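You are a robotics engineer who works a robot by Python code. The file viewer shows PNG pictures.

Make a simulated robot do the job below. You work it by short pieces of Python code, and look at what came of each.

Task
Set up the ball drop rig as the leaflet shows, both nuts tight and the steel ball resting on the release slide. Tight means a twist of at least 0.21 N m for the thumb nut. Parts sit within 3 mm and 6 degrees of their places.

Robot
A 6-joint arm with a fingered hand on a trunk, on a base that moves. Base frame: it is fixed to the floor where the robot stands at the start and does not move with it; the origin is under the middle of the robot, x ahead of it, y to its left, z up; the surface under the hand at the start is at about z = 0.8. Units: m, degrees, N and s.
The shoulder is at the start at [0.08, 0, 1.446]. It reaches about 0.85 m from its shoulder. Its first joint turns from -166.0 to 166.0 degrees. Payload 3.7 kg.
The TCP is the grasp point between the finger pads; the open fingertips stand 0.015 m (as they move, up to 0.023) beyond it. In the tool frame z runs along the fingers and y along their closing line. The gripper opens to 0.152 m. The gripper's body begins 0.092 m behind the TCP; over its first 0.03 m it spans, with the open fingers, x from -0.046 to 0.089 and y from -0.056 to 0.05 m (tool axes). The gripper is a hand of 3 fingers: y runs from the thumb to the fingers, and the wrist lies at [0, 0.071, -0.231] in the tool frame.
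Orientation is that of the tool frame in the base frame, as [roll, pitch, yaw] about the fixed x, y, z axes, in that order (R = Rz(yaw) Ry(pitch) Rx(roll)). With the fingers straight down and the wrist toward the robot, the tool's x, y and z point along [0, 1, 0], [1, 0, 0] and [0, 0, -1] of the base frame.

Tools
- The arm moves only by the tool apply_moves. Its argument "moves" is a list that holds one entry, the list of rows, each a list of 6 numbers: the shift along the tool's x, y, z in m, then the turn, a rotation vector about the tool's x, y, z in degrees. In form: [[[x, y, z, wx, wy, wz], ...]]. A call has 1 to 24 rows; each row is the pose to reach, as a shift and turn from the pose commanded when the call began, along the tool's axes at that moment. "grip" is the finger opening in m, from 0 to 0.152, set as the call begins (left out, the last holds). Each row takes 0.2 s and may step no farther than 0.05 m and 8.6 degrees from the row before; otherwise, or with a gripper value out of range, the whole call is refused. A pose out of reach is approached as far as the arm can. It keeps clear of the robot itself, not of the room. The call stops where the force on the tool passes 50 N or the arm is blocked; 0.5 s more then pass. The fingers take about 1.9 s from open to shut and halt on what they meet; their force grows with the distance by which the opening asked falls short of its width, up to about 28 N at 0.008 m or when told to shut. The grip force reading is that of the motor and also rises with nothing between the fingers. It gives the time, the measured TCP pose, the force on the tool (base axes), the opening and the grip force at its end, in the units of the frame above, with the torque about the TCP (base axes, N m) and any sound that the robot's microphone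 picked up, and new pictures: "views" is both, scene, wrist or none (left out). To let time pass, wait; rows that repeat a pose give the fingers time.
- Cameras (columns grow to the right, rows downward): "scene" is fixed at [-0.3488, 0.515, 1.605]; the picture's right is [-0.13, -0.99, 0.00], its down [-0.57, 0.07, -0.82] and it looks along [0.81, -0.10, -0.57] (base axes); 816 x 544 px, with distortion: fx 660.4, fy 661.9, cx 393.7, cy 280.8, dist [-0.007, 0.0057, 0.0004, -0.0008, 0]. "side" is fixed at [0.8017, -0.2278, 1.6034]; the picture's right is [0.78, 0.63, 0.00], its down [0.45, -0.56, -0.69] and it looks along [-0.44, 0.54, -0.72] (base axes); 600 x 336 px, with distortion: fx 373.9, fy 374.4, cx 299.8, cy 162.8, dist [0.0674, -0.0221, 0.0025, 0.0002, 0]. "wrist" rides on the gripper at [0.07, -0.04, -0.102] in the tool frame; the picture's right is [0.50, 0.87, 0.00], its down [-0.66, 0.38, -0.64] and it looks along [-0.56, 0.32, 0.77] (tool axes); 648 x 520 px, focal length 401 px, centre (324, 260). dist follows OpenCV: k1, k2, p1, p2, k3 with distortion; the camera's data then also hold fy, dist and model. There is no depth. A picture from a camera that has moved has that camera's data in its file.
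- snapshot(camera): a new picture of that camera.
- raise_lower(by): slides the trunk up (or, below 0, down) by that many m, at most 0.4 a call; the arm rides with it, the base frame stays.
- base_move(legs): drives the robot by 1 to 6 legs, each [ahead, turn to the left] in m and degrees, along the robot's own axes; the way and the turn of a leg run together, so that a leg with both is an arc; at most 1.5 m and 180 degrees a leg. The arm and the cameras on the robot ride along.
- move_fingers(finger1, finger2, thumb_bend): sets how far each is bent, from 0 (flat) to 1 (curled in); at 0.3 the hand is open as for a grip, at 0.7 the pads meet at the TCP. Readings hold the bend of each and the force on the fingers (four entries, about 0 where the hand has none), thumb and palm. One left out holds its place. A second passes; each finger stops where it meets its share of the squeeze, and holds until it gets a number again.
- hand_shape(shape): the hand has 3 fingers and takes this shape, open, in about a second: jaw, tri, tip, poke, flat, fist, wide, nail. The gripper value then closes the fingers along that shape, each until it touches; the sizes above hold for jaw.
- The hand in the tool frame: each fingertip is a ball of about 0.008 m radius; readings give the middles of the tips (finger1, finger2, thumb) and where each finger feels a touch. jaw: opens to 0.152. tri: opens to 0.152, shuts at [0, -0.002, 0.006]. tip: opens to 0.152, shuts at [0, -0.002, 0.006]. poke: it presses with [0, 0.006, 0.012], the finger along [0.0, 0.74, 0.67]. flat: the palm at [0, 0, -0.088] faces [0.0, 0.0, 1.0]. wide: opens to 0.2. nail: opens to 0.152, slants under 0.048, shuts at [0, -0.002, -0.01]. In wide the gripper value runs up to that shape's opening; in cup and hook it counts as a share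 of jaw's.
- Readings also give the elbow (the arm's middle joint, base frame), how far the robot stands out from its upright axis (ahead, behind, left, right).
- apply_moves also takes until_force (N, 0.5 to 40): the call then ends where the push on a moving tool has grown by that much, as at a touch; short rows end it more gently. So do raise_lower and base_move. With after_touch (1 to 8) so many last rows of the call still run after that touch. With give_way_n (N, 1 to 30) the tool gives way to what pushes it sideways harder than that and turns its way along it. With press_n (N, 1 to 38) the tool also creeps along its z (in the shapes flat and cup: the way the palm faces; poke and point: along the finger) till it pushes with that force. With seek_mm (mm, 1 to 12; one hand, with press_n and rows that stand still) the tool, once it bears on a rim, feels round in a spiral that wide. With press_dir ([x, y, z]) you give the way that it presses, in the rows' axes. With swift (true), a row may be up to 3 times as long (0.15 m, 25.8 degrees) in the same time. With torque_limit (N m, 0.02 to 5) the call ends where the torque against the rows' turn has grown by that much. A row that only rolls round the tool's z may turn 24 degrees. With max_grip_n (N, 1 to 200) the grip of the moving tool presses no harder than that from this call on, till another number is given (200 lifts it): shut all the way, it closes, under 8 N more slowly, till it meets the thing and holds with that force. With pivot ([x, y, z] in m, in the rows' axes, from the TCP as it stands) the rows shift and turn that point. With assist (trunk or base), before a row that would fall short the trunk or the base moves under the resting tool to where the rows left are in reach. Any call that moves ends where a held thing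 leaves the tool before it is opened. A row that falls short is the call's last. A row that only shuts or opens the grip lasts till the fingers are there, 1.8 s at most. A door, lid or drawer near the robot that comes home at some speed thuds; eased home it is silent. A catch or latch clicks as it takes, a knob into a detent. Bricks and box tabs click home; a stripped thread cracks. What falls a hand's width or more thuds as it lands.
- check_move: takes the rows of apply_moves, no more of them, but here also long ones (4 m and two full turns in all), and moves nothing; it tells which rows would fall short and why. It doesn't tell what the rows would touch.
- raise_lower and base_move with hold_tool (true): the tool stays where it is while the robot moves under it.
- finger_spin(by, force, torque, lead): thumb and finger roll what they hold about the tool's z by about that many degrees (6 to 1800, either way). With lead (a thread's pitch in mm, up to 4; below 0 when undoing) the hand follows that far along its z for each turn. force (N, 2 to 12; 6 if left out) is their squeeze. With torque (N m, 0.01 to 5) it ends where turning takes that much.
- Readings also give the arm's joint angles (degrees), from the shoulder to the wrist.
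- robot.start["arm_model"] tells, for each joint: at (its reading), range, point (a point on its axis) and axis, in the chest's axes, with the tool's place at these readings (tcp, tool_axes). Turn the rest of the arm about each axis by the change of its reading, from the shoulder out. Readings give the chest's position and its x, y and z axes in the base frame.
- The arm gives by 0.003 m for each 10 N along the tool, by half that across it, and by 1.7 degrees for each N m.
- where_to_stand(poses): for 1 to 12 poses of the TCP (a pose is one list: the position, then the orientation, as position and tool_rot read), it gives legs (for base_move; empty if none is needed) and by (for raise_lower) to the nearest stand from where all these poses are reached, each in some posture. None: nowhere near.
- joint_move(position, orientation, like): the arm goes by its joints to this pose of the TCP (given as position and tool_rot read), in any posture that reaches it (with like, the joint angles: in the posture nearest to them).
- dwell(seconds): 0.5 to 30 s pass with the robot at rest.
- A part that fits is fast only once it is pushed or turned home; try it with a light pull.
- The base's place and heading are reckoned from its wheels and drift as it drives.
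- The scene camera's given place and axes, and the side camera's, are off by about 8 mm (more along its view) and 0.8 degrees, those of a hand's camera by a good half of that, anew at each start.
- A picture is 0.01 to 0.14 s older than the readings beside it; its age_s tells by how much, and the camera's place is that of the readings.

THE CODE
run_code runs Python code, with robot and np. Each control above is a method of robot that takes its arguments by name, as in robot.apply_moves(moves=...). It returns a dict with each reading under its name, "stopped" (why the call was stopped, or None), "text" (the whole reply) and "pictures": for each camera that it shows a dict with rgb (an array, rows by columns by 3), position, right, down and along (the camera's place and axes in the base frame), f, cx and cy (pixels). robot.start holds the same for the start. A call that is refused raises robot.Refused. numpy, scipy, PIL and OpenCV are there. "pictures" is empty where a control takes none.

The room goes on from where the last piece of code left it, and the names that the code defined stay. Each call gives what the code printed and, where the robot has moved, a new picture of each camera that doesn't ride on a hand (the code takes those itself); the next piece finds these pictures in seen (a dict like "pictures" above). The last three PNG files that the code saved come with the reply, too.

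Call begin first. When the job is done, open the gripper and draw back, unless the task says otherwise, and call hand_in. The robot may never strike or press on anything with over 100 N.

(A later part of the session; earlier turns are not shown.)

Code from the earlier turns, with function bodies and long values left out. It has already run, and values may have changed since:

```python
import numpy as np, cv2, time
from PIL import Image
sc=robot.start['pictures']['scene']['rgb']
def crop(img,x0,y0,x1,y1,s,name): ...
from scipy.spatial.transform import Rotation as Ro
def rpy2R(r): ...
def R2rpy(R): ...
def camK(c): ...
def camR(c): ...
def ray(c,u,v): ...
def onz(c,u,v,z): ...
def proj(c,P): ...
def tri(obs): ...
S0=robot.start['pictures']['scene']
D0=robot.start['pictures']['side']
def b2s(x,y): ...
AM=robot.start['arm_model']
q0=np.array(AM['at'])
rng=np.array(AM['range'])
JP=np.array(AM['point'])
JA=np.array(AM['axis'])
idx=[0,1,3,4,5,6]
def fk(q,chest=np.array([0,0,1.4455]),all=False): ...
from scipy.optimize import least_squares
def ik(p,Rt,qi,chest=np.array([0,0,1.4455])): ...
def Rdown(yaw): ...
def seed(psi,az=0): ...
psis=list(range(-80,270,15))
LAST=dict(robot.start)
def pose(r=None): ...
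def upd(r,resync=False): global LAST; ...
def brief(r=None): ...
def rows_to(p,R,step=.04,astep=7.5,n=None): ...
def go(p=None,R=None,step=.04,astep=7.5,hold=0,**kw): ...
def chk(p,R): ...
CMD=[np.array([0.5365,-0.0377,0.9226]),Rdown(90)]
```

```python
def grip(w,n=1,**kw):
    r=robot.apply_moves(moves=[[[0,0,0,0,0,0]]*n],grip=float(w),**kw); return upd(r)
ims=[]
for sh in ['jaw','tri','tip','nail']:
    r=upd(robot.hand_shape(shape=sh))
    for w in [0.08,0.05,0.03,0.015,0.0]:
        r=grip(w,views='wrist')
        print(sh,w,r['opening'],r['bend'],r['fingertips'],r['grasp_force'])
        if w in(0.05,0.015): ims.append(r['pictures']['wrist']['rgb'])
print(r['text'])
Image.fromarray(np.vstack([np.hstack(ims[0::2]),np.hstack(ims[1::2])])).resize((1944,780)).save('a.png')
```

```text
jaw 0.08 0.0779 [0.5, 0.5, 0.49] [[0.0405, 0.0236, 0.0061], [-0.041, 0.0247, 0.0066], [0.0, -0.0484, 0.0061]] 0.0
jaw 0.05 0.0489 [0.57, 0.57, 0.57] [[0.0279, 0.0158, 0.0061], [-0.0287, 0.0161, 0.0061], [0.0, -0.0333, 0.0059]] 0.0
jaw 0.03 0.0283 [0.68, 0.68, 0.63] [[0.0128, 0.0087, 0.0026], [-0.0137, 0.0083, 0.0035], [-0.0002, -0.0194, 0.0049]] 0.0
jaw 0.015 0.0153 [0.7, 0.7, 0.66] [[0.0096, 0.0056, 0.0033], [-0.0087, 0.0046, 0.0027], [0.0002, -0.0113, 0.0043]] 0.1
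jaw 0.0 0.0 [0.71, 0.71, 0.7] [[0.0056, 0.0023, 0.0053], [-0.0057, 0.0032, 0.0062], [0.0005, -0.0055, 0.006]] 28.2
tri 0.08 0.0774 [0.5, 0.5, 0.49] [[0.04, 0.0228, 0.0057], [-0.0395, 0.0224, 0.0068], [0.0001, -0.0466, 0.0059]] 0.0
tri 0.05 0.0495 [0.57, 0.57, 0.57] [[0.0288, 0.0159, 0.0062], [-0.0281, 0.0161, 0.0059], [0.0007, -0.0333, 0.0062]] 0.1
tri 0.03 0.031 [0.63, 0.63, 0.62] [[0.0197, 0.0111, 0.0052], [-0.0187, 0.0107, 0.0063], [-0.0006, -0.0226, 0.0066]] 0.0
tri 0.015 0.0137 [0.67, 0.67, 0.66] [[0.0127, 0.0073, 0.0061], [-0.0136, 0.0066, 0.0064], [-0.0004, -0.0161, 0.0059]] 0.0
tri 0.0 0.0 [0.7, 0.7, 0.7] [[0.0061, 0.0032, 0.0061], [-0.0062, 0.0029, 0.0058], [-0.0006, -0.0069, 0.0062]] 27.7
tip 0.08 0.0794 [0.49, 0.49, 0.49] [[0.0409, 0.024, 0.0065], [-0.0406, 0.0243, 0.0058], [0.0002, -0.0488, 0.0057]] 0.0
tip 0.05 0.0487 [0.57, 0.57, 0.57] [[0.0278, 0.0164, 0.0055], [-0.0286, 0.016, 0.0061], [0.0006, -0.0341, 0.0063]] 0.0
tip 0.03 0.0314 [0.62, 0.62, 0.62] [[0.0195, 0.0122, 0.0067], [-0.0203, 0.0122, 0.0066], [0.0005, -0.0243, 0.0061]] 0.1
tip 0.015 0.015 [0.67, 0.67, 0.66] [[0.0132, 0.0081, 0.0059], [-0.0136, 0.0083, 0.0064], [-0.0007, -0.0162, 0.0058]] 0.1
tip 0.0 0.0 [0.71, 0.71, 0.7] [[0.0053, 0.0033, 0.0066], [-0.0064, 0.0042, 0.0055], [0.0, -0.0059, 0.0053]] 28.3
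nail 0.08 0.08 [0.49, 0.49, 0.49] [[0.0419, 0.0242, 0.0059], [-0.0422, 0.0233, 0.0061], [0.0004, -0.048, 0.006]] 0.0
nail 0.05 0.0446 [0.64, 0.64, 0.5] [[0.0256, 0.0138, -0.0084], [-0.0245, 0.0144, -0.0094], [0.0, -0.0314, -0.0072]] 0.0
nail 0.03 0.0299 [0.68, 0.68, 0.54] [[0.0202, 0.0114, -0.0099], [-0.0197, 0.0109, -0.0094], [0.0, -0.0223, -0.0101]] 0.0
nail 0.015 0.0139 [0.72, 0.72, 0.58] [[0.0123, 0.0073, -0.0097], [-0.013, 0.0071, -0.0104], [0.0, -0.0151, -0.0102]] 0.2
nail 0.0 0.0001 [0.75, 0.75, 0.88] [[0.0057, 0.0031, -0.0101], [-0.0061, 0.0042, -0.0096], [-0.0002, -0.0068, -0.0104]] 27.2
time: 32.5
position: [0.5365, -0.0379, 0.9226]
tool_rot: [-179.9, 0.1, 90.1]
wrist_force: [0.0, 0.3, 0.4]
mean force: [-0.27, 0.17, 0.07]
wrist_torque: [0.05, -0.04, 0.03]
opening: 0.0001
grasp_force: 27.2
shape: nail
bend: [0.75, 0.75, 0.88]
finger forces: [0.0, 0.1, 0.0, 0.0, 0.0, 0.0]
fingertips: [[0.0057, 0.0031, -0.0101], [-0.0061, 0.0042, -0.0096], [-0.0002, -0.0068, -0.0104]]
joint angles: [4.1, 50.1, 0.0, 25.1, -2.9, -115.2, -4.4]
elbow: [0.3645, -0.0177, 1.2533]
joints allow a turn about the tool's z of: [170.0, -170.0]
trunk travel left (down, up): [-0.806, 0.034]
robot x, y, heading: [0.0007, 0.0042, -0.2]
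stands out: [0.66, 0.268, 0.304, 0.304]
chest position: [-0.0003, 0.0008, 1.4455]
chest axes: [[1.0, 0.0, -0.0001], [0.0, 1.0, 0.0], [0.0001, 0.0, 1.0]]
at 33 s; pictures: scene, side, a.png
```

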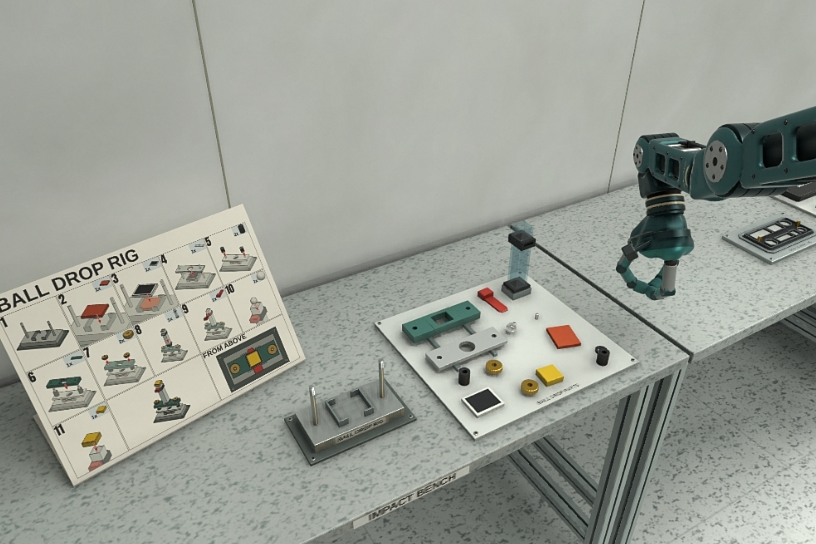

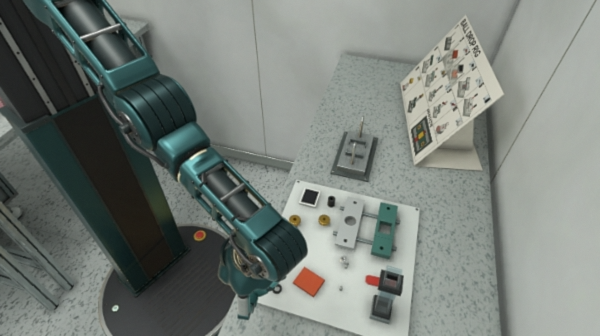

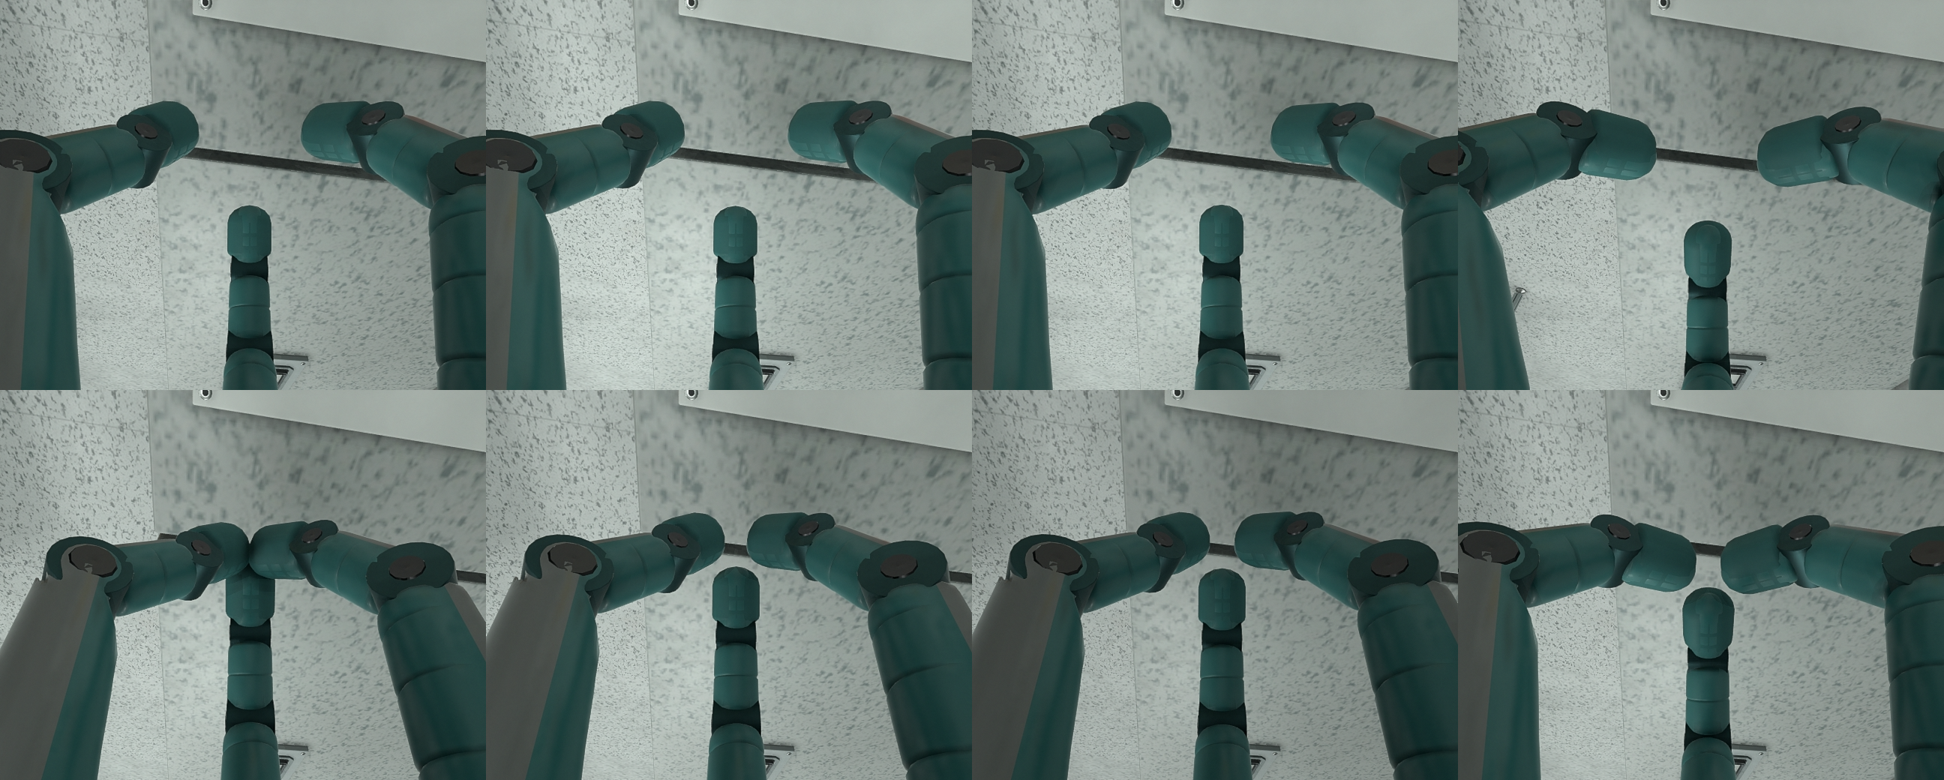

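```python
upd(robot.hand_shape(shape='tri')); grip(0.10)
def chest(r=None):
    r=r or LAST
    h=r['robot x, y, heading'][2]
    A=np.array(r['chest axes'],float).T
    U,_,V=np.linalg.svd(A)
    return np.array(r['chest position'],float),U@V
def fkw(q,all=False):
    c,A=chest(); o=fk(q,np.zeros(3),all)
    return (A@o[0]+c,A@o[1])+(([A@x+c for x in o[2]],) if all else ())
def ikw(p,R,qi=None,dz=0):
    c,A=chest(); R=Rdown(R) if np.isscalar(R) else R
    return ik(A.T@(np.array(p,float)-c-[0,0,dz]),A.T@R,LAST['joint angles'] if qi is None else qi,np.zeros(3))
def ikbest(p,R,dz=0):
    out=[]
    for j7 in [-150,-90,-30,30,90,150]:
        c,A=chest(); v=A.T@(np.array(p)-c)
        q,e=ikw(p,R,[-np.degrees(np.arctan2(v[1],v[0]-.08)),35,0,60,35*np.sin(np.radians(j7)),-80,j7],dz)
        out.append((round(e,1),q))
    return min(out,key=lambda a:a[0])[::-1]
def jpath(qt,n=200):
    qs=np.array(LAST['joint angles'],float)
    return [fkw(qs+(qt-qs)*i/n) for i in range(n+1)]
def follow(path,step=.04,astep=7.5,**kw):
    pts=[];lp,lR=CMD
    for i,(p,R) in enumerate(path):
        nxt=path[i+1] if i+1<len(path) else None
        if nxt is None or np.linalg.norm(nxt[0]-lp)>step or np.degrees(Ro.from_matrix(lR.T@nxt[1]).magnitude())>astep:
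            pts.append((p,R));lp,lR=p,R
    for k in range(0,len(pts),24):
        p0,R0=CMD
        rows=[list(map(float,np.r_[R0.T@(p-p0),np.degrees(Ro.from_matrix(R0.T@R).as_rotvec())])) for p,R in pts[k:k+24]]
        r=robot.apply_moves(moves=[rows],**kw)
        CMD[0],CMD[1]=pts[k:k+24][-1][0].copy(),pts[k:k+24][-1][1].copy(); upd(r)
        if r['stopped']: print('STOP',r['stopped']);break
    return r
qt,e=ikbest([0.53,-0.04,1.06],Rdown(-130)); print(qt,e)
P=jpath(qt)
for p,R in P[::20]: print(p,R[:,2])
```

```text
[  -0.6565   24.4722    0.      105.5199  -24.9484  -96.818  -149.8159] 0.0
[ 0.5355 -0.0368  0.9223] [-0.0018  0.0004 -1.    ]
[ 0.5619 -0.0205  0.9273] [ 0.1032  0.1174 -0.9877]
[ 0.5802 -0.0051  0.9373] [ 0.1664  0.2272 -0.9595]
[0.5904 0.008  0.9505] [ 0.1884  0.3196 -0.9286]
[0.5929 0.0173 0.9651] [ 0.1754  0.3856 -0.9058]
[0.5892 0.0218 0.9798] [ 0.138   0.4175 -0.8982]
[0.5809 0.0207 0.9942] [ 0.0889  0.4103 -0.9076]
[0.5696 0.0136 1.0084] [ 0.0413  0.362  -0.9312]
[0.5568 0.0006 1.0233] [ 0.0062  0.2741 -0.9617]
[ 0.5434 -0.0176  1.04  ] [-0.0087  0.1509 -0.9885]
[ 0.53 -0.04  1.06] [-0.  0. -1.]
at 35 s; pictures: scene, side
```

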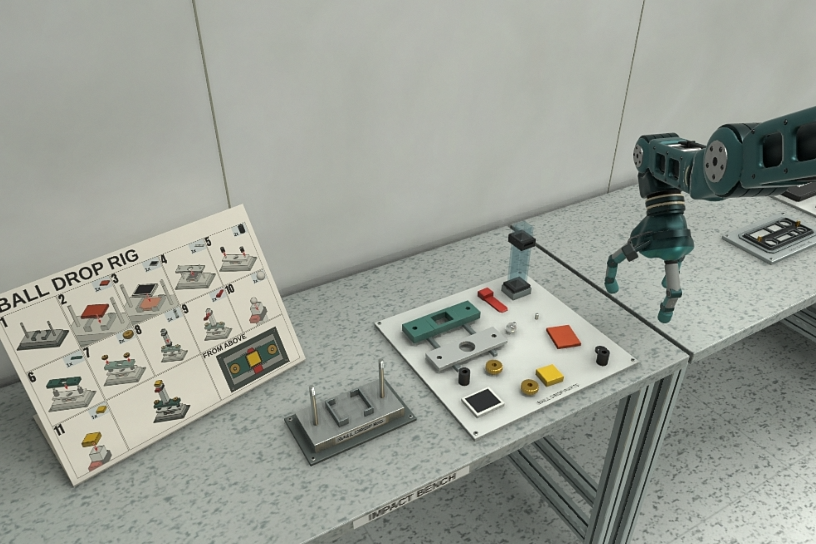

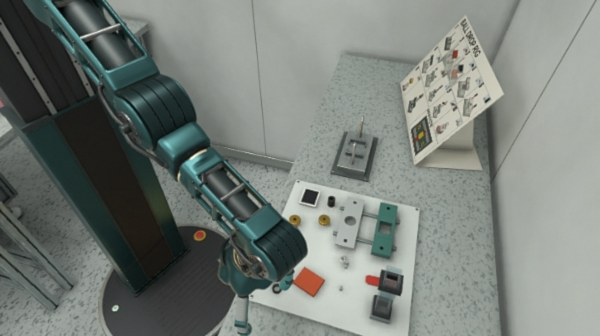

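```python
r=follow(P[1:],views='wrist'); brief()
Image.fromarray(r['pictures']['wrist']['rgb']).save('a.png')
# leg edges on plane n=0.43
nn=np.array([np.cos(np.radians(22.5)),np.sin(np.radians(22.5)),0]); tt=np.array([-nn[1],nn[0],0])
for (u,v) in [(480+420/3,330+210/3),(480+310/3,330+640/3),(480+505/3,330+170/3),(480+395/3,330+640/3)]:
    o,d=ray(S0,u,v)
    for n_ in [.41,.44,.48]:
        X=o+d*(n_-o@nn)/(d@nn); print(n_,round(X@tt,3),round(X[2],3),end=' | ')
    print()
```

```text
t 39.7 pos [0.5278, -0.0391, 1.0576] rot [179.9, 0.0, -129.9] F [0.4, 0.0, 0.2] T [0.01, 0.01, -0.01] open 0.1002 gf 0.1 ff [0.0, 0.1, 0.0, 0.0, 0.1, 0.1] q [-0.9, 24.1, 0.0, 105.8, -25.1, -96.8, -149.7]  
0.41 -0.165 0.75 | 0.44 -0.209 0.702 | 0.48 -0.267 0.638 | 
0.41 -0.175 0.307 | 0.44 -0.219 0.235 | 0.48 -0.277 0.138 | 
0.41 -0.238 0.748 | 0.44 -0.285 0.7 | 0.48 -0.348 0.635 | 
0.41 -0.28 0.228 | 0.44 -0.33 0.151 | 0.48 -0.396 0.048 |
at 40 s; pictures: scene, side, a.png
```

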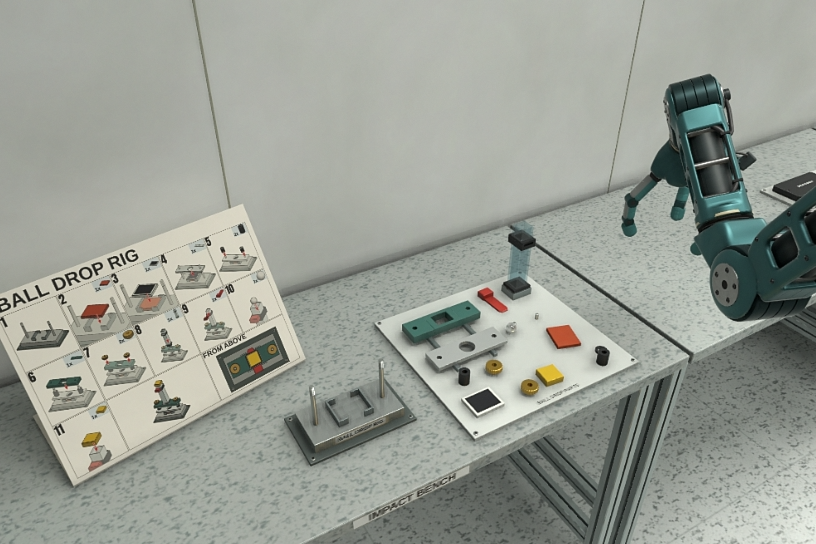

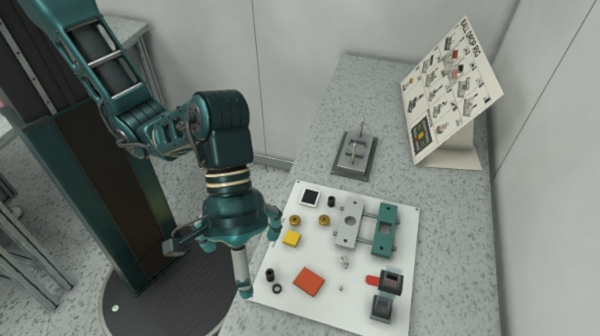

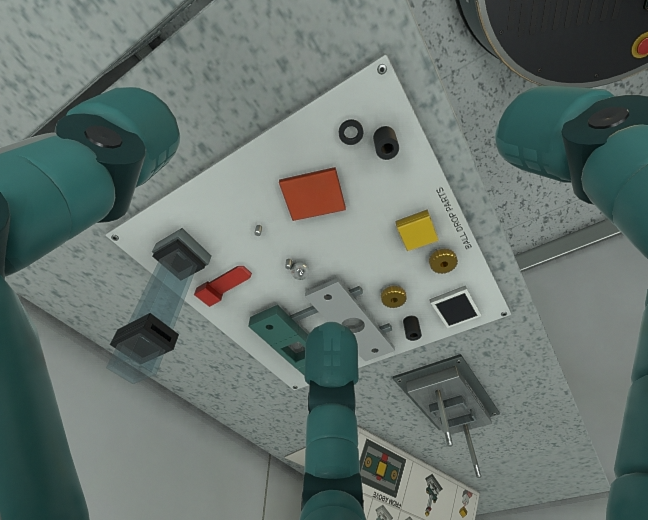

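```python
r=upd(robot.dwell(seconds=1)); brief(); print(r['elbow'])
r=upd(robot.base_move(legs=[[0,15.5],[0.125,0],[0,-15.5]]),True)
print(r['text'])
```

```text
t 40.7 pos [0.5281, -0.0387, 1.0574] rot [179.8, 0.0, -130.0] F [0.0, 0.2, -0.4] T [0.02, 0.02, 0.02] open 0.1002 gf 0.0 ff [0.1, 0.0, 0.0, 0.0, 0.0, 0.0] q [-0.9, 24.2, 0.0, 105.6, -25.1, -96.9, -149.5]  
[0.2527, 0.0046, 1.1507]
time: 44.2
position: [0.6506, -0.0077, 1.0585]
tool_rot: [180.0, 0.1, -130.3]
wrist_force: [-0.7, -0.3, -0.1]
wrist_torque: [0.02, 0.01, -0.02]
opening: 0.1002
grasp_force: 0.1
shape: tri
bend: [0.43, 0.44, 0.44]
finger forces: [0.1, 0.1, 0.1, 0.0, 0.1, 0.0]
fingertips: [[0.0512, 0.0289, 0.0057], [-0.0505, 0.0292, 0.0057], [0.0003, -0.0579, 0.0062]]
joint angles: [-0.9, 24.2, 0.0, 105.5, -25.1, -96.8, -149.5]
elbow: [0.3736, 0.032, 1.147]
trunk travel left (down, up): [-0.806, 0.034]
robot x, y, heading: [0.1226, 0.0323, -0.1]
stands out: [0.6, 0.268, 0.304, 0.304]
chest position: [0.1197, 0.0316, 1.4445]
chest axes: [[1.0, -0.003, 0.0006], [0.003, 1.0, 0.0004], [-0.0006, -0.0004, 1.0]]
at 44 s; pictures: scene, side
```

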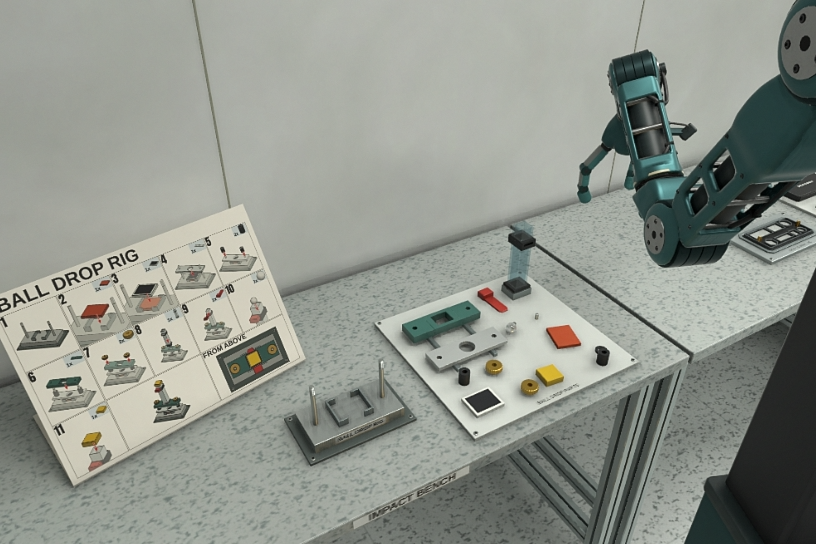

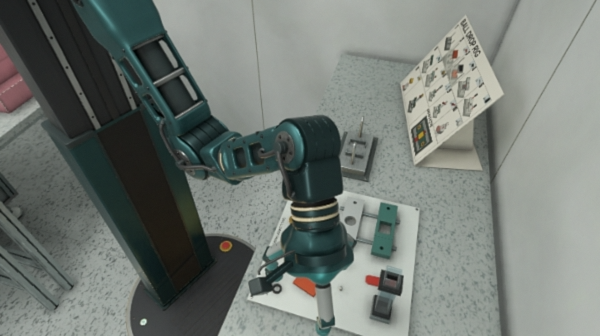

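```python
import pickle
a_=np.radians(40)
hd=np.array([-np.cos(np.radians(30)),np.sin(np.radians(30)),0])
w0=w['pictures']['wrist']
p_,R_=np.array([0.5365,-0.038,0.9226]),rpy2R([-179.9,0.1,90.1])
RC0=camR(w0)@R_   # rows: cam axes in tool frame
PC0=R_.T@(w0['position']-p_)
U,_,V=np.linalg.svd(RC0);RC0=U@V
print(RC0,PC0)
SH=[]
def shot(name=None,n=1):
    imgs=[];
    for i in range(n):
        s=robot.snapshot(camera='wrist'); c=dict(s['pictures']['wrist']); imgs.append(c['rgb'].astype(np.float32))
    c['rgb']=np.clip(np.mean(imgs,0)+.5,0,255).astype(np.uint8)
    c['cmd']=(CMD[0].copy(),CMD[1].copy()); c['meas']=pose(); c['q']=np.array(LAST['joint angles']); c['chest']=chest(); c['tips']=np.array(LAST['fingertips']); c['id']=len(SH); c['shape']=LAST['shape']; c['open']=LAST['opening']
    SH.append(c)
    if name: Image.fromarray(c['rgb']).save(name)
    return c
def settle(t=.5): return upd(robot.dwell(seconds=t))
def lookpose(C,L,roll):
    a=np.array(L,float)-C;a/=np.linalg.norm(a)
    r=np.cross(a,[0,0,1.]) if abs(a[2])<.999 else np.array([0,-1.,0]); r/=np.linalg.norm(r); d=np.cross(a,r)
    cr,sr=np.cos(np.radians(roll)),np.sin(np.radians(roll))
    Rc=np.array([cr*r+sr*d,-sr*r+cr*d,a])
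    Rt=Rc.T@RC0
    return np.array(C)-Rt@PC0,Rt
# leaflet corners by triangulation scene/side
for nm,a,b in [('TR',(243,205),(466,15)),('BR',(305,358),(415,166)),('BL',(75,486),(402,85))]:
    print(nm,tri([(S0,*a),(D0,*b)]))
print(tri([(S0,243,205),(D0,503,96)]))
```

```text
Traceback (most recent call last):
  File "code10", line 5, in <module>
    w0=w['pictures']['wrist']
       ~^^^^^^^^^^^^
TypeError: 'float' object is not subscriptable
at 44 s; pictures: none, as the robot has not moved
```

```python
w0=robot.snapshot(camera='wrist')['pictures']['wrist']
p_,R_=pose()
print(camR(w0)@R_, R_.T@(w0['position']-p_))
hd=np.array([-np.cos(np.radians(30)),np.sin(np.radians(30)),0]); zz=np.array([0,0,1.])
s4,c4=np.sin(np.radians(40)),np.cos(np.radians(40))
RC0=np.array([[.5,np.sqrt(.75),0],hd*c4-zz*s4,hd*s4+zz*c4]); PC0=np.array([0.0695,-0.040,-0.1025]); print(RC0,np.linalg.det(RC0))
SH=[]
def shot(name=None,n=1):
    imgs=[];
    for i in range(n):
        s=robot.snapshot(camera='wrist'); c=dict(s['pictures']['wrist']); imgs.append(c['rgb'].astype(np.float32))
    c['rgb']=np.clip(np.mean(imgs,0)+.5,0,255).astype(np.uint8)
    c['cmd']=(CMD[0].copy(),CMD[1].copy()); c['meas']=pose(); c['q']=np.array(LAST['joint angles']); c['chest']=chest(); c['tips']=np.array(LAST['fingertips']); c['id']=len(SH); c['shape']=LAST['shape']; c['open']=LAST['opening']
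    SH.append(c)
    if name: Image.fromarray(c['rgb']).save(name)
    return c
def settle(t=.5): return upd(robot.dwell(seconds=t))
def lookpose(C,L,roll):
    C=np.array(C,float);a=np.array(L,float)-C;a/=np.linalg.norm(a)
    r=np.cross(a,[0,0,1.]) if abs(a[2])<.999 else np.array([0,-1.,0]); r/=np.linalg.norm(r); d=np.cross(a,r)
    cr,sr=np.cos(np.radians(roll)),np.sin(np.radians(roll))
    Rc=np.array([cr*r+sr*d,-sr*r+cr*d,a])
    Rt=Rc.T@RC0
    return np.array(C)-Rt@PC0,Rt
for nm,a,b in [('TR',(243,205),(503,96)),('BR',(305,358),(415,166)),('BL',(75,486),(402,85))]:
    print(nm,tri([(S0,*a),(D0,*b)]))
```

```text
[[ 0.4999  0.8661 -0.0006]
 [-0.6633  0.3825 -0.6431]
 [-0.5567  0.3218  0.7658]] [ 0.0693 -0.0399 -0.1035]
[[ 0.5     0.866   0.    ]
 [-0.6634  0.383  -0.6428]
 [-0.5567  0.3214  0.766 ]] 0.9999999999999998
TR (array([0.7069, 0.6526, 1.0542]), [[-2.8, -3.9], [-2.9, 2.5]])
BR (array([0.5825, 0.5683, 0.7978]), [[-3.9, -3.6], [-2.8, 1.8]])
BL (array([0.3504, 0.9192, 0.7896]), [[-6.1, -6.0], [-2.8, 2.3]])
at 44 s; pictures: none, as the robot has not moved
```

```python
PC0=np.array([0.0693,-0.040,-0.103])
LBL=np.array([.335,.91,.8]);Lu=np.array([.571,-.821,0]);Lv=np.array([.42,.286,.86]);Ln=np.cross(Lu,Lv)
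def handpts(p,R,r=.095):
    pts=[[r*np.cos(a),r*np.sin(a),z] for a in np.radians([30,150,270]) for z in (.015,-.06)]+[[.09,-.055,-.11],[0,0,-.1],[0,.07,-.23]]
    return np.array(pts)@R.T+p
for nm,(a,b) in dict(mid=(.21,.15),right=(.31,.13),left=(.12,.15)).items():
    L=LBL+a*Lu+b*Lv
    for d,side in [(.27,.0),(.25,.08)]:
        C=L+d*Ln+side*Lu
        for roll in range(-180,180,30):
            p,R=lookpose(C,L,roll);q,e=ikbest(p,R)
            if e<.2:
                H=handpts(p,R);print(nm,d,roll,p,np.round(q[idx]),'clear',round(((H-LBL)@Ln).min(),3),'zmin',round(H[:,2].min(),3))
```

```text
right 0.27 -120 [0.4646 0.6269 0.9806] [-59.  52.  27.  23. -77.  -8.] clear 0.067 zmin 0.909
right 0.27 -90 [0.4653 0.6282 0.9827] [-55.  37.  43.  48. -66.  -7.] clear 0.067 zmin 0.922
right 0.27 -60 [0.4667 0.6284 0.9848] [-56.  34.  30.  90. -50. -31.] clear 0.067 zmin 0.921
at 44 s; pictures: none, as the robot has not moved
```

```python
rs=np.random.RandomState(0)
def camof(p,R):
    Rc=RC0@R.T
    return dict(position=p+R@PC0,right=Rc[0],down=Rc[1],along=Rc[2],f=400.9,cx=324.,cy=260.)
def search_leaf(a,b,N=60000):
    L=LBL+a*Lu+b*Lv;best=[]
    for i in range(N):
        q=np.array([rs.uniform(-85,-45),rs.uniform(15,80),0,rs.uniform(15,90),rs.uniform(-110,110),rs.uniform(-105,0),rs.uniform(-165,60)])
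        p,R=fkw(q);C=p+R@PC0;Rc=RC0@R.T;x=Rc@(L-C)
        if x[2]<.1 or abs(x[0]/x[2])>.3 or not -.35<x[1]/x[2]<-.02: continue
        H=handpts(p,R)
        if ((H-LBL)@Ln).min()<.05 or H[:,2].min()<.96: continue
        d=np.linalg.norm(L-C); s=((C-L)@Ln)/d/d**2
        best.append((s,q,d))
    best.sort(key=lambda a:-a[0]);return best[:4]
t0=time.time()
BS={}
for nm,(a,b) in dict(right=(.31,.15),left=(.13,.15)).items():
    BS[nm]=search_leaf(a,b,25000)
    for s,q,d in BS[nm]: print(nm,round(s,1),np.round(q[idx]),round(d,3),fkw(q)[0])
print(time.time()-t0)
```

```text
right 12.5 [-58.  62.  17.  42. -65.  38.] 0.263 [0.5061 0.6593 1.0395]
right 12.2 [-59.  42.  54.  35. -72.  28.] 0.279 [0.4939 0.6529 1.0486]
right 11.9 [-60.  25.  60.  62. -44.   6.] 0.289 [0.4647 0.6305 1.0206]
right 11.7 [-56.  59.  24.  45. -81.  36.] 0.279 [0.479  0.6306 1.0355]
left 11.8 [-76.  41.  29.  89. -13. -16.] 0.29 [0.405  0.7148 1.0257]
left 10.8 [-83.  50.  19.  19.  -7.  55.] 0.304 [0.3679 0.7412 1.0394]
left 10.4 [-80.  38.  37.  36. -18.  27.] 0.31 [0.3664 0.7212 1.0243]
left 9.5 [-62.  52.  26.  54. -61.  -6.] 0.314 [0.4201 0.7182 1.0596]
18.477871656417847
at 44 s; pictures: none, as the robot has not moved
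```

```python
def pathinfo(P):
    zs=[handpts(p,R)[:,2].min() for p,R in P]; cl=[((handpts(p,R)-LBL)@Ln).min() for p,R in P]
    return round(min(zs),3),round(min(cl),3)
def goj(qt,zmin=.97,**kw):
    P=jpath(np.array(qt,float)); inf=pathinfo(P)
    if inf[0]<zmin or inf[1]<.035: print('NOT moved',inf); return None
    return follow(P[1:],**kw)
grip(.152)
qA=BS['right'][0][1]
P=jpath(qA);print(pathinfo(P))
for p,R in P[::25]: print(p,round(handpts(p,R)[:,2].min(),3))
```

```text
(np.float64(0.991), np.float64(0.022))
[ 0.6506 -0.008   1.0586] 1.044
[0.7012 0.1118 1.0492] 1.02
[0.7263 0.2347 1.0542] 1.005
[0.7304 0.3491 1.0683] 0.998
[0.7188 0.4483 1.0829] 0.996
[0.6937 0.5298 1.0895] 0.996
[0.6531 0.5929 1.0829] 0.998
[0.5922 0.637  1.0641] 1.001
[0.5079 0.6602 1.0403] 0.991
at 45 s; pictures: scene, side
```

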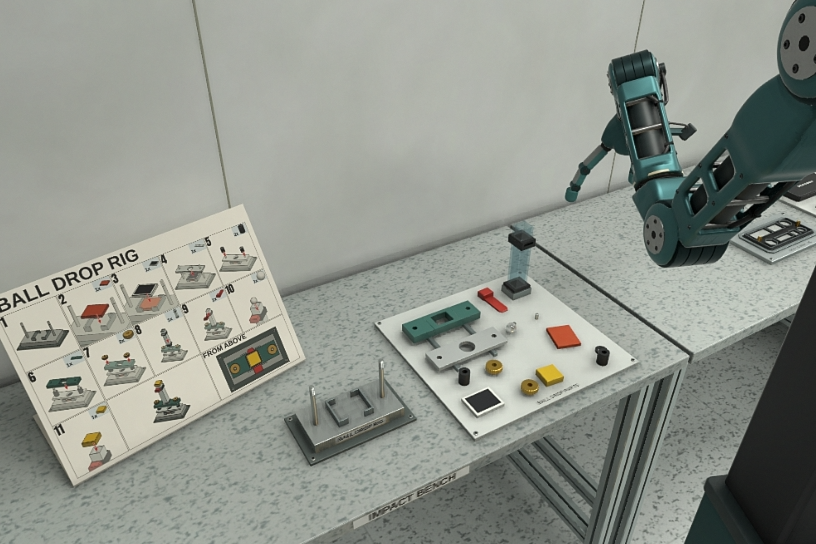

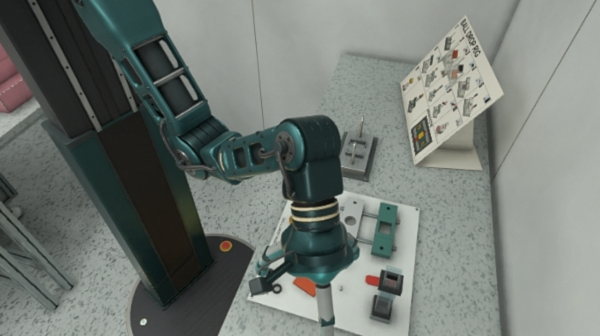

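```python
shot()
go([.58,.12,1.06],-125);settle();brief();shot('a.png')
go([.46,.38,1.06],-95);settle();brief();shot('b.png')
qM=qA.copy();qM[1]=45;qM[3]=50
P=jpath(qM);print(pathinfo(P))
r=goj(qM)
if r is not None:
    r=goj(qA);settle();brief();c=shot(n=3);crop(c['rgb'],0,0,648,520,2,'c.png')
```

```text
t 47.2 pos [0.5775, 0.1168, 1.0635] rot [179.8, -0.3, -125.1] F [-0.1, -0.2, -0.9] T [0.01, 0.03, -0.03] open 0.151 gf 0.1 ff [0.0, 0.1, 0.1, 0.0, 0.1, 0.0] q [-21.7, 17.5, 0.0, 118.4, -34.3, -108.0, -142.7]  
t 50.0 pos [0.4562, 0.3818, 1.0589] rot [179.8, -0.2, -94.7] F [0.5, 0.1, -0.6] T [0.01, -0.03, 0.0] open 0.151 gf 0.1 ff [0.1, 0.0, 0.0, 0.1, 0.0, 0.0] q [-62.6, 25.1, 0.0, 104.1, -38.3, -107.2, -131.9]  
(np.float64(0.997), np.float64(0.082))
t 58.0 pos [0.5059, 0.6602, 1.0405] rot [161.8, -37.0, 88.9] F [1.0, 0.4, -1.3] T [0.02, 0.01, 0.0] open 0.151 gf 0.0 ff [0.0, 0.0, 0.0, 0.0, 0.0, 0.0] q [-58.6, 60.4, 0.0, 20.6, 41.2, -66.2, 39.9]
at 58 s; pictures: scene, side, a.png, b.png, c.png
```

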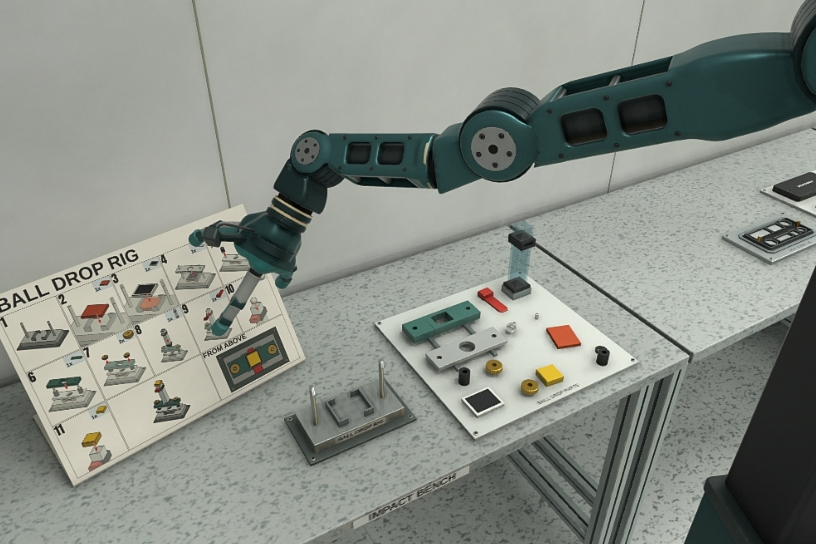

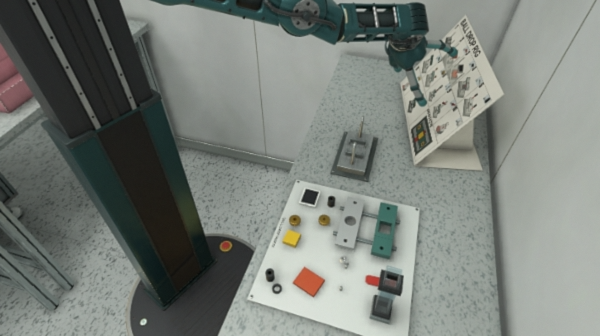

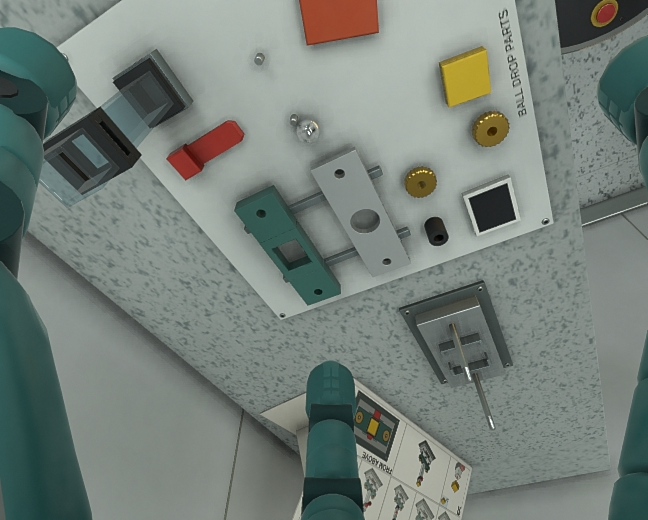

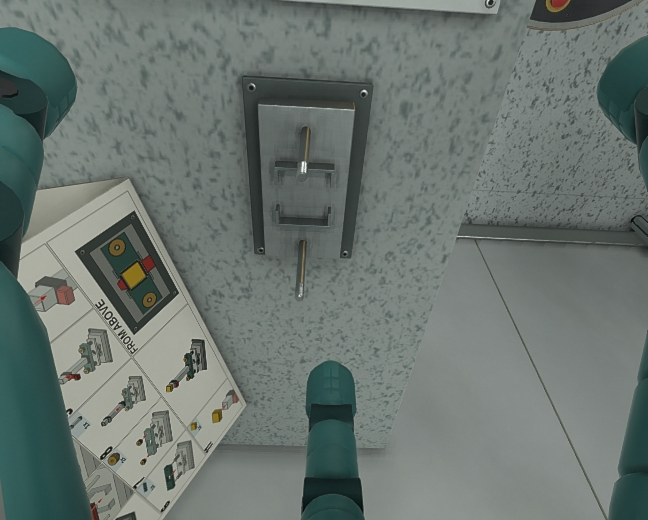

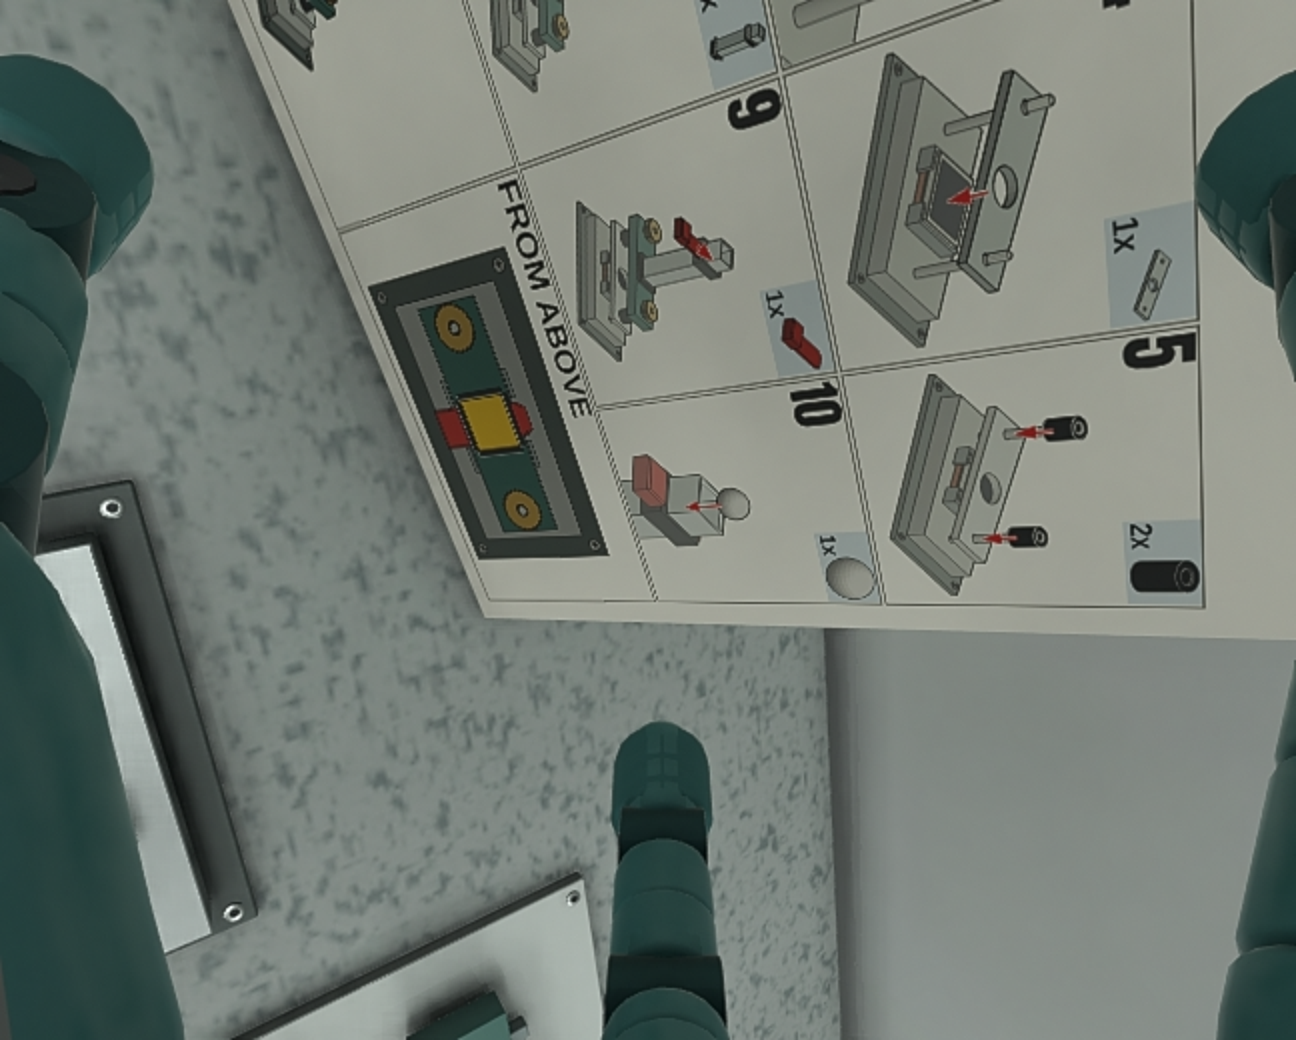

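```python
def rectify(c,O,U,V,w,h,s):
    # picture of plane: O top-left, U right, V down, s px per m
    gx,gy=np.meshgrid(np.arange(int(w*s))/s,np.arange(int(h*s))/s)
    X=np.array(O)+gx[...,None]*U+gy[...,None]*V
    Y=(X-c['position'])@camR(c).T
    x=Y[...,0]/Y[...,2];y=Y[...,1]/Y[...,2]
    K,d=camK(c);r2=x*x+y*y;k=1+d[0]*r2+d[1]*r2*r2
    mx=(K[0,0]*(x*k+2*d[2]*x*y+d[3]*(r2+2*x*x))+K[0,2]).astype(np.float32);my=(K[1,1]*(y*k+d[2]*(r2+2*y*y)+2*d[3]*x*y)+K[1,2]).astype(np.float32)
    return cv2.remap(c['rgb'],mx,my,cv2.INTER_CUBIC)
def gain(im,g=1.5): return np.clip(im.astype(float)*g,0,255).astype(np.uint8)
Image.fromarray(gain(rectify(SH[-1],LBL+.3*Lv+.17*Lu,Lu,-Lv,.27,.31,4000))).save('a.png')
qB=np.array([-76,41,0,29,80,-20,-10.]); qB=BS['left'][0][1]
qN=qA.copy();qN[0]=-68;qN[1]=45;qN[3]=40
print(pathinfo(jpath(qN)));r=goj(qN,zmin=.94)
print(pathinfo(jpath(qB)));r=goj(qB,zmin=.94);settle();brief();c=shot('b.png',n=3)
Image.fromarray(gain(rectify(SH[-1],LBL+.3*Lv-.01*Lu,Lu,-Lv,.33,.31,4000))).save('c.png')
```

```text
(np.float64(0.941), np.float64(0.081))
(np.float64(0.939), np.float64(0.106))
NOT moved (np.float64(0.939), np.float64(0.106))
t 59.8 pos [0.386, 0.6774, 0.9908] rot [158.1, -41.7, 101.0] F [1.1, -0.5, -0.4] T [0.01, -0.01, 0.03] open 0.151 gf 0.2 ff [0.1, 0.0, 0.0, 0.0, 0.0, 0.0] q [-68.2, 44.4, 0.0, 40.8, 41.9, -65.2, 38.8]
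at 60 s; pictures: scene, side, a.png, b.png, c.png
```

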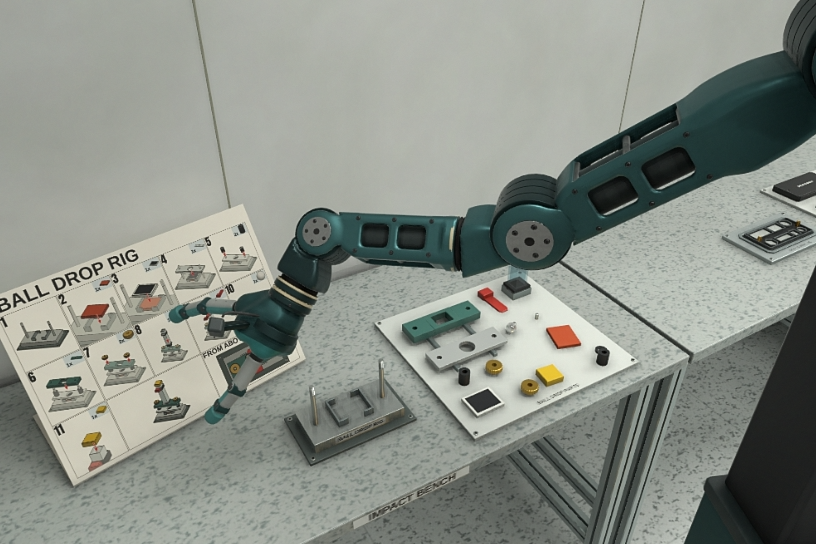

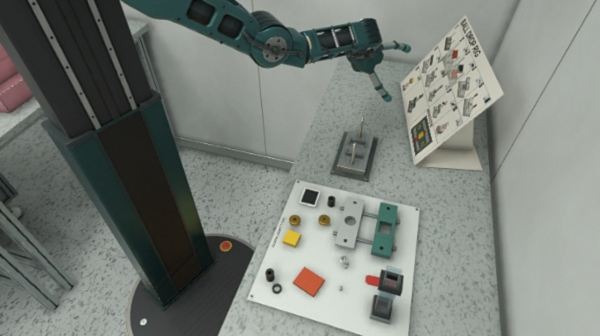

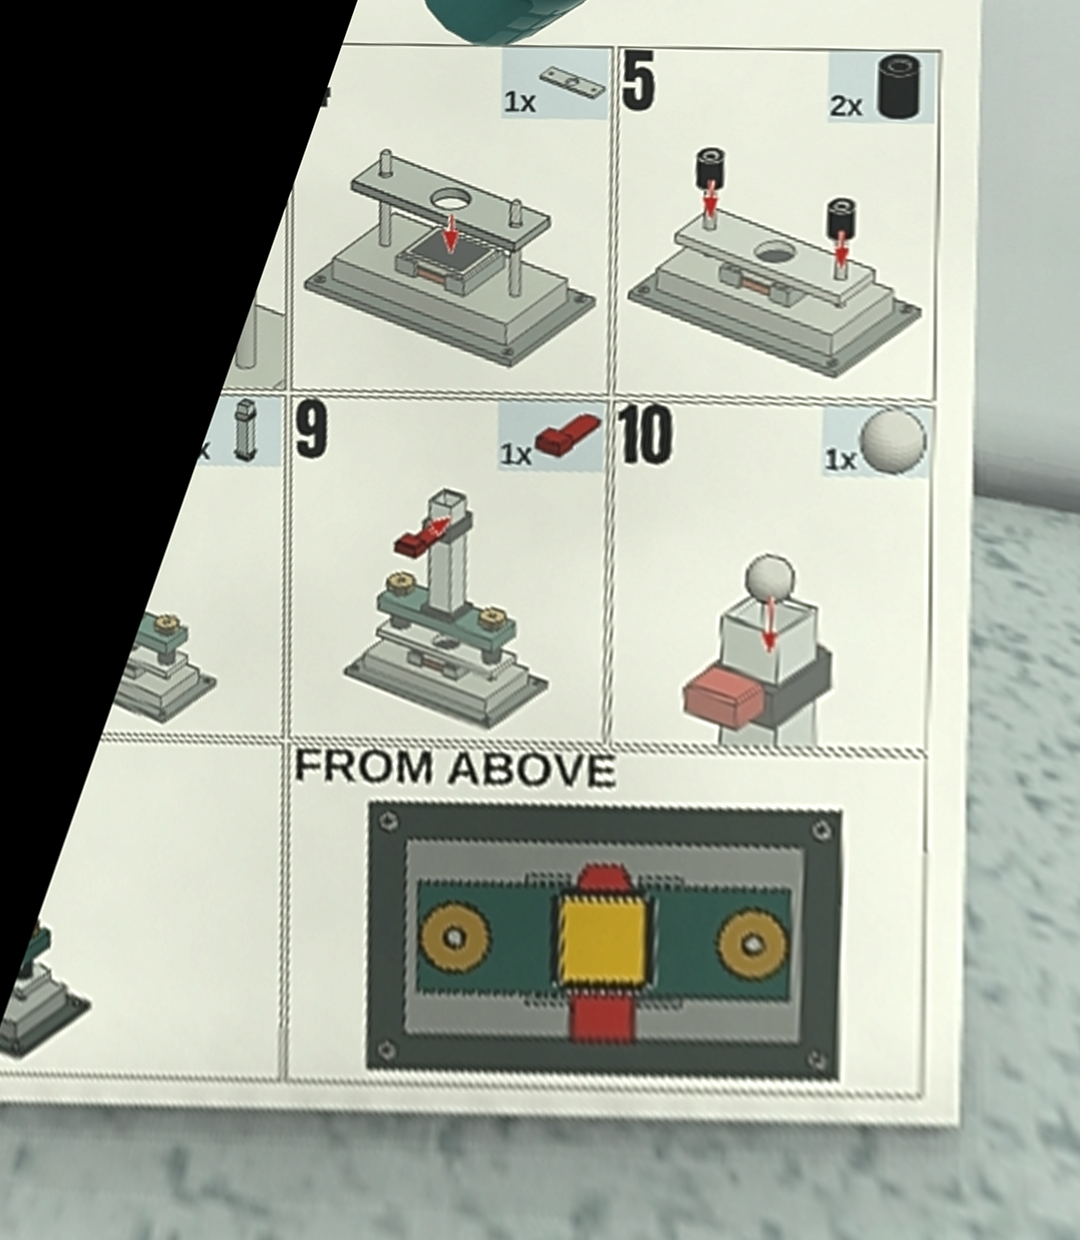

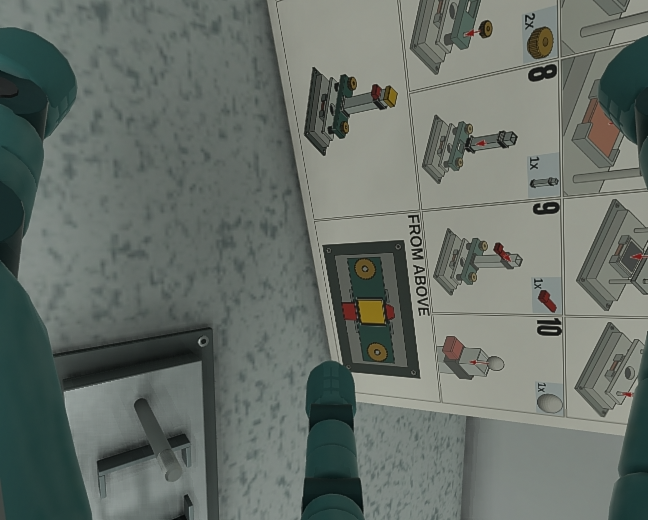

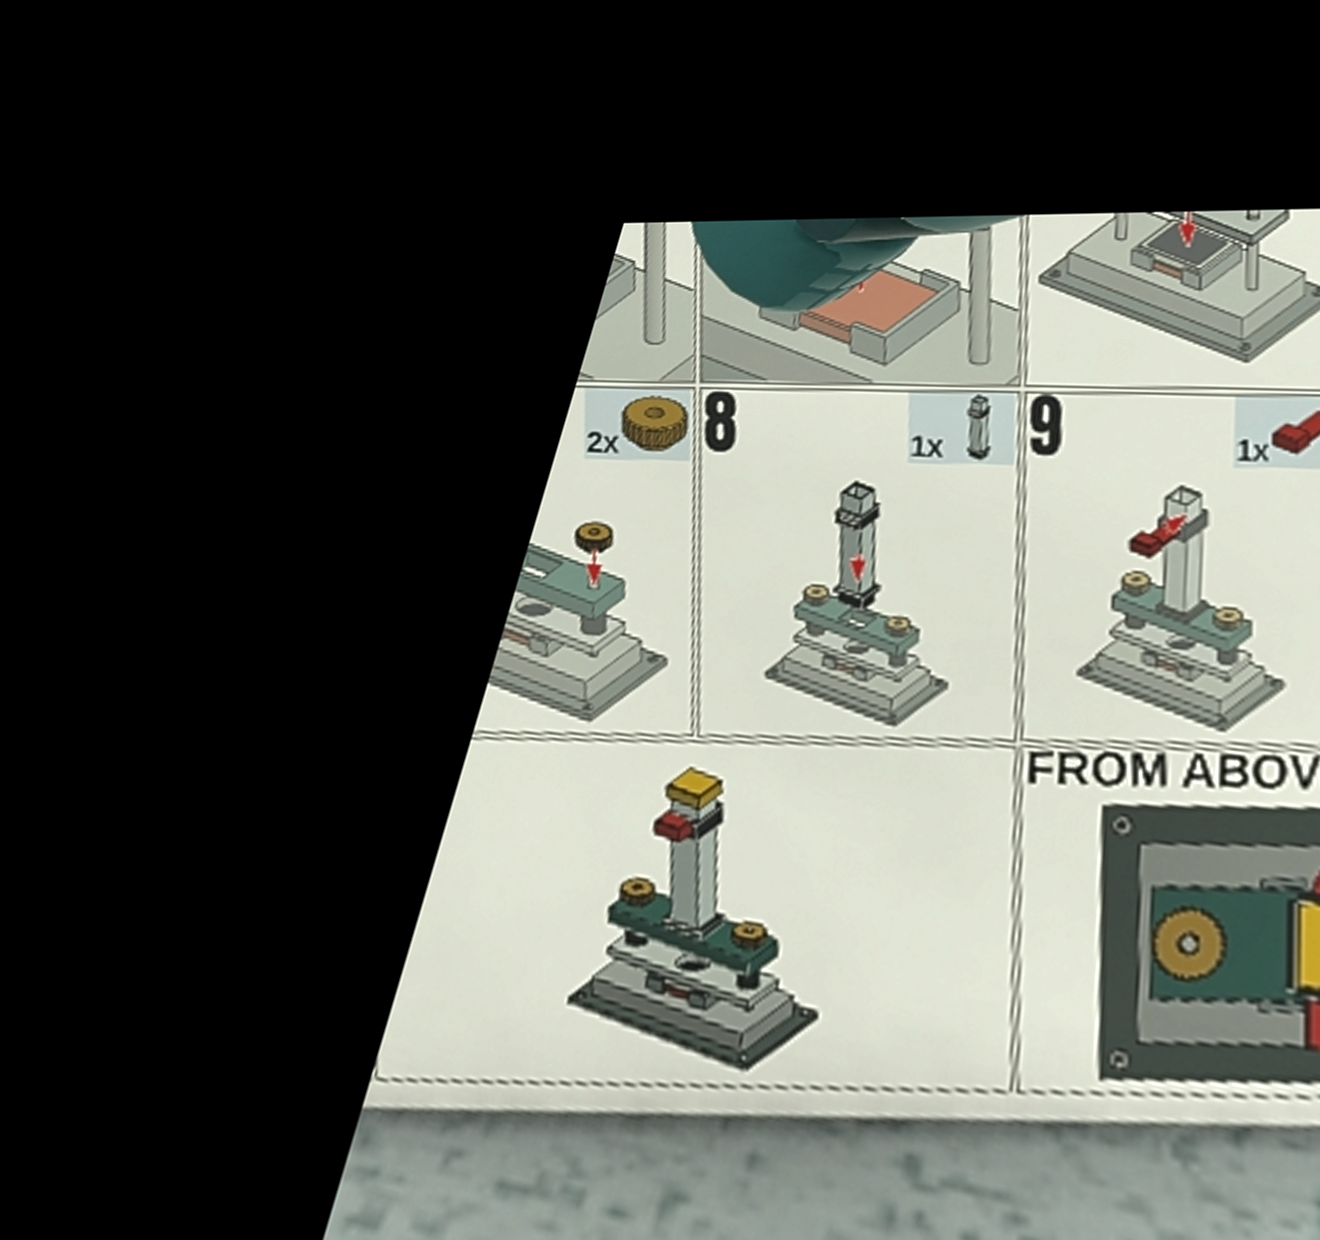

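```python
r=goj(qB,zmin=.93);settle();brief();c=shot('b.png',n=3)
Image.fromarray(gain(rectify(SH[-1],LBL+.3*Lv-.01*Lu,Lu,-Lv,.33,.31,4000))).save('c.png')
```

```text
t 62.1 pos [0.4042, 0.7152, 1.0256] rot [111.4, -66.8, 121.2] F [0.1, -0.1, -1.1] T [0.0, 0.01, -0.02] open 0.151 gf 0.0 ff [0.0, 0.0, 0.0, 0.1, 0.0, 0.0] q [-76.4, 40.0, 0.0, 30.2, 85.3, -13.4, -11.8]
at 62 s; pictures: scene, side, b.png, c.png
```

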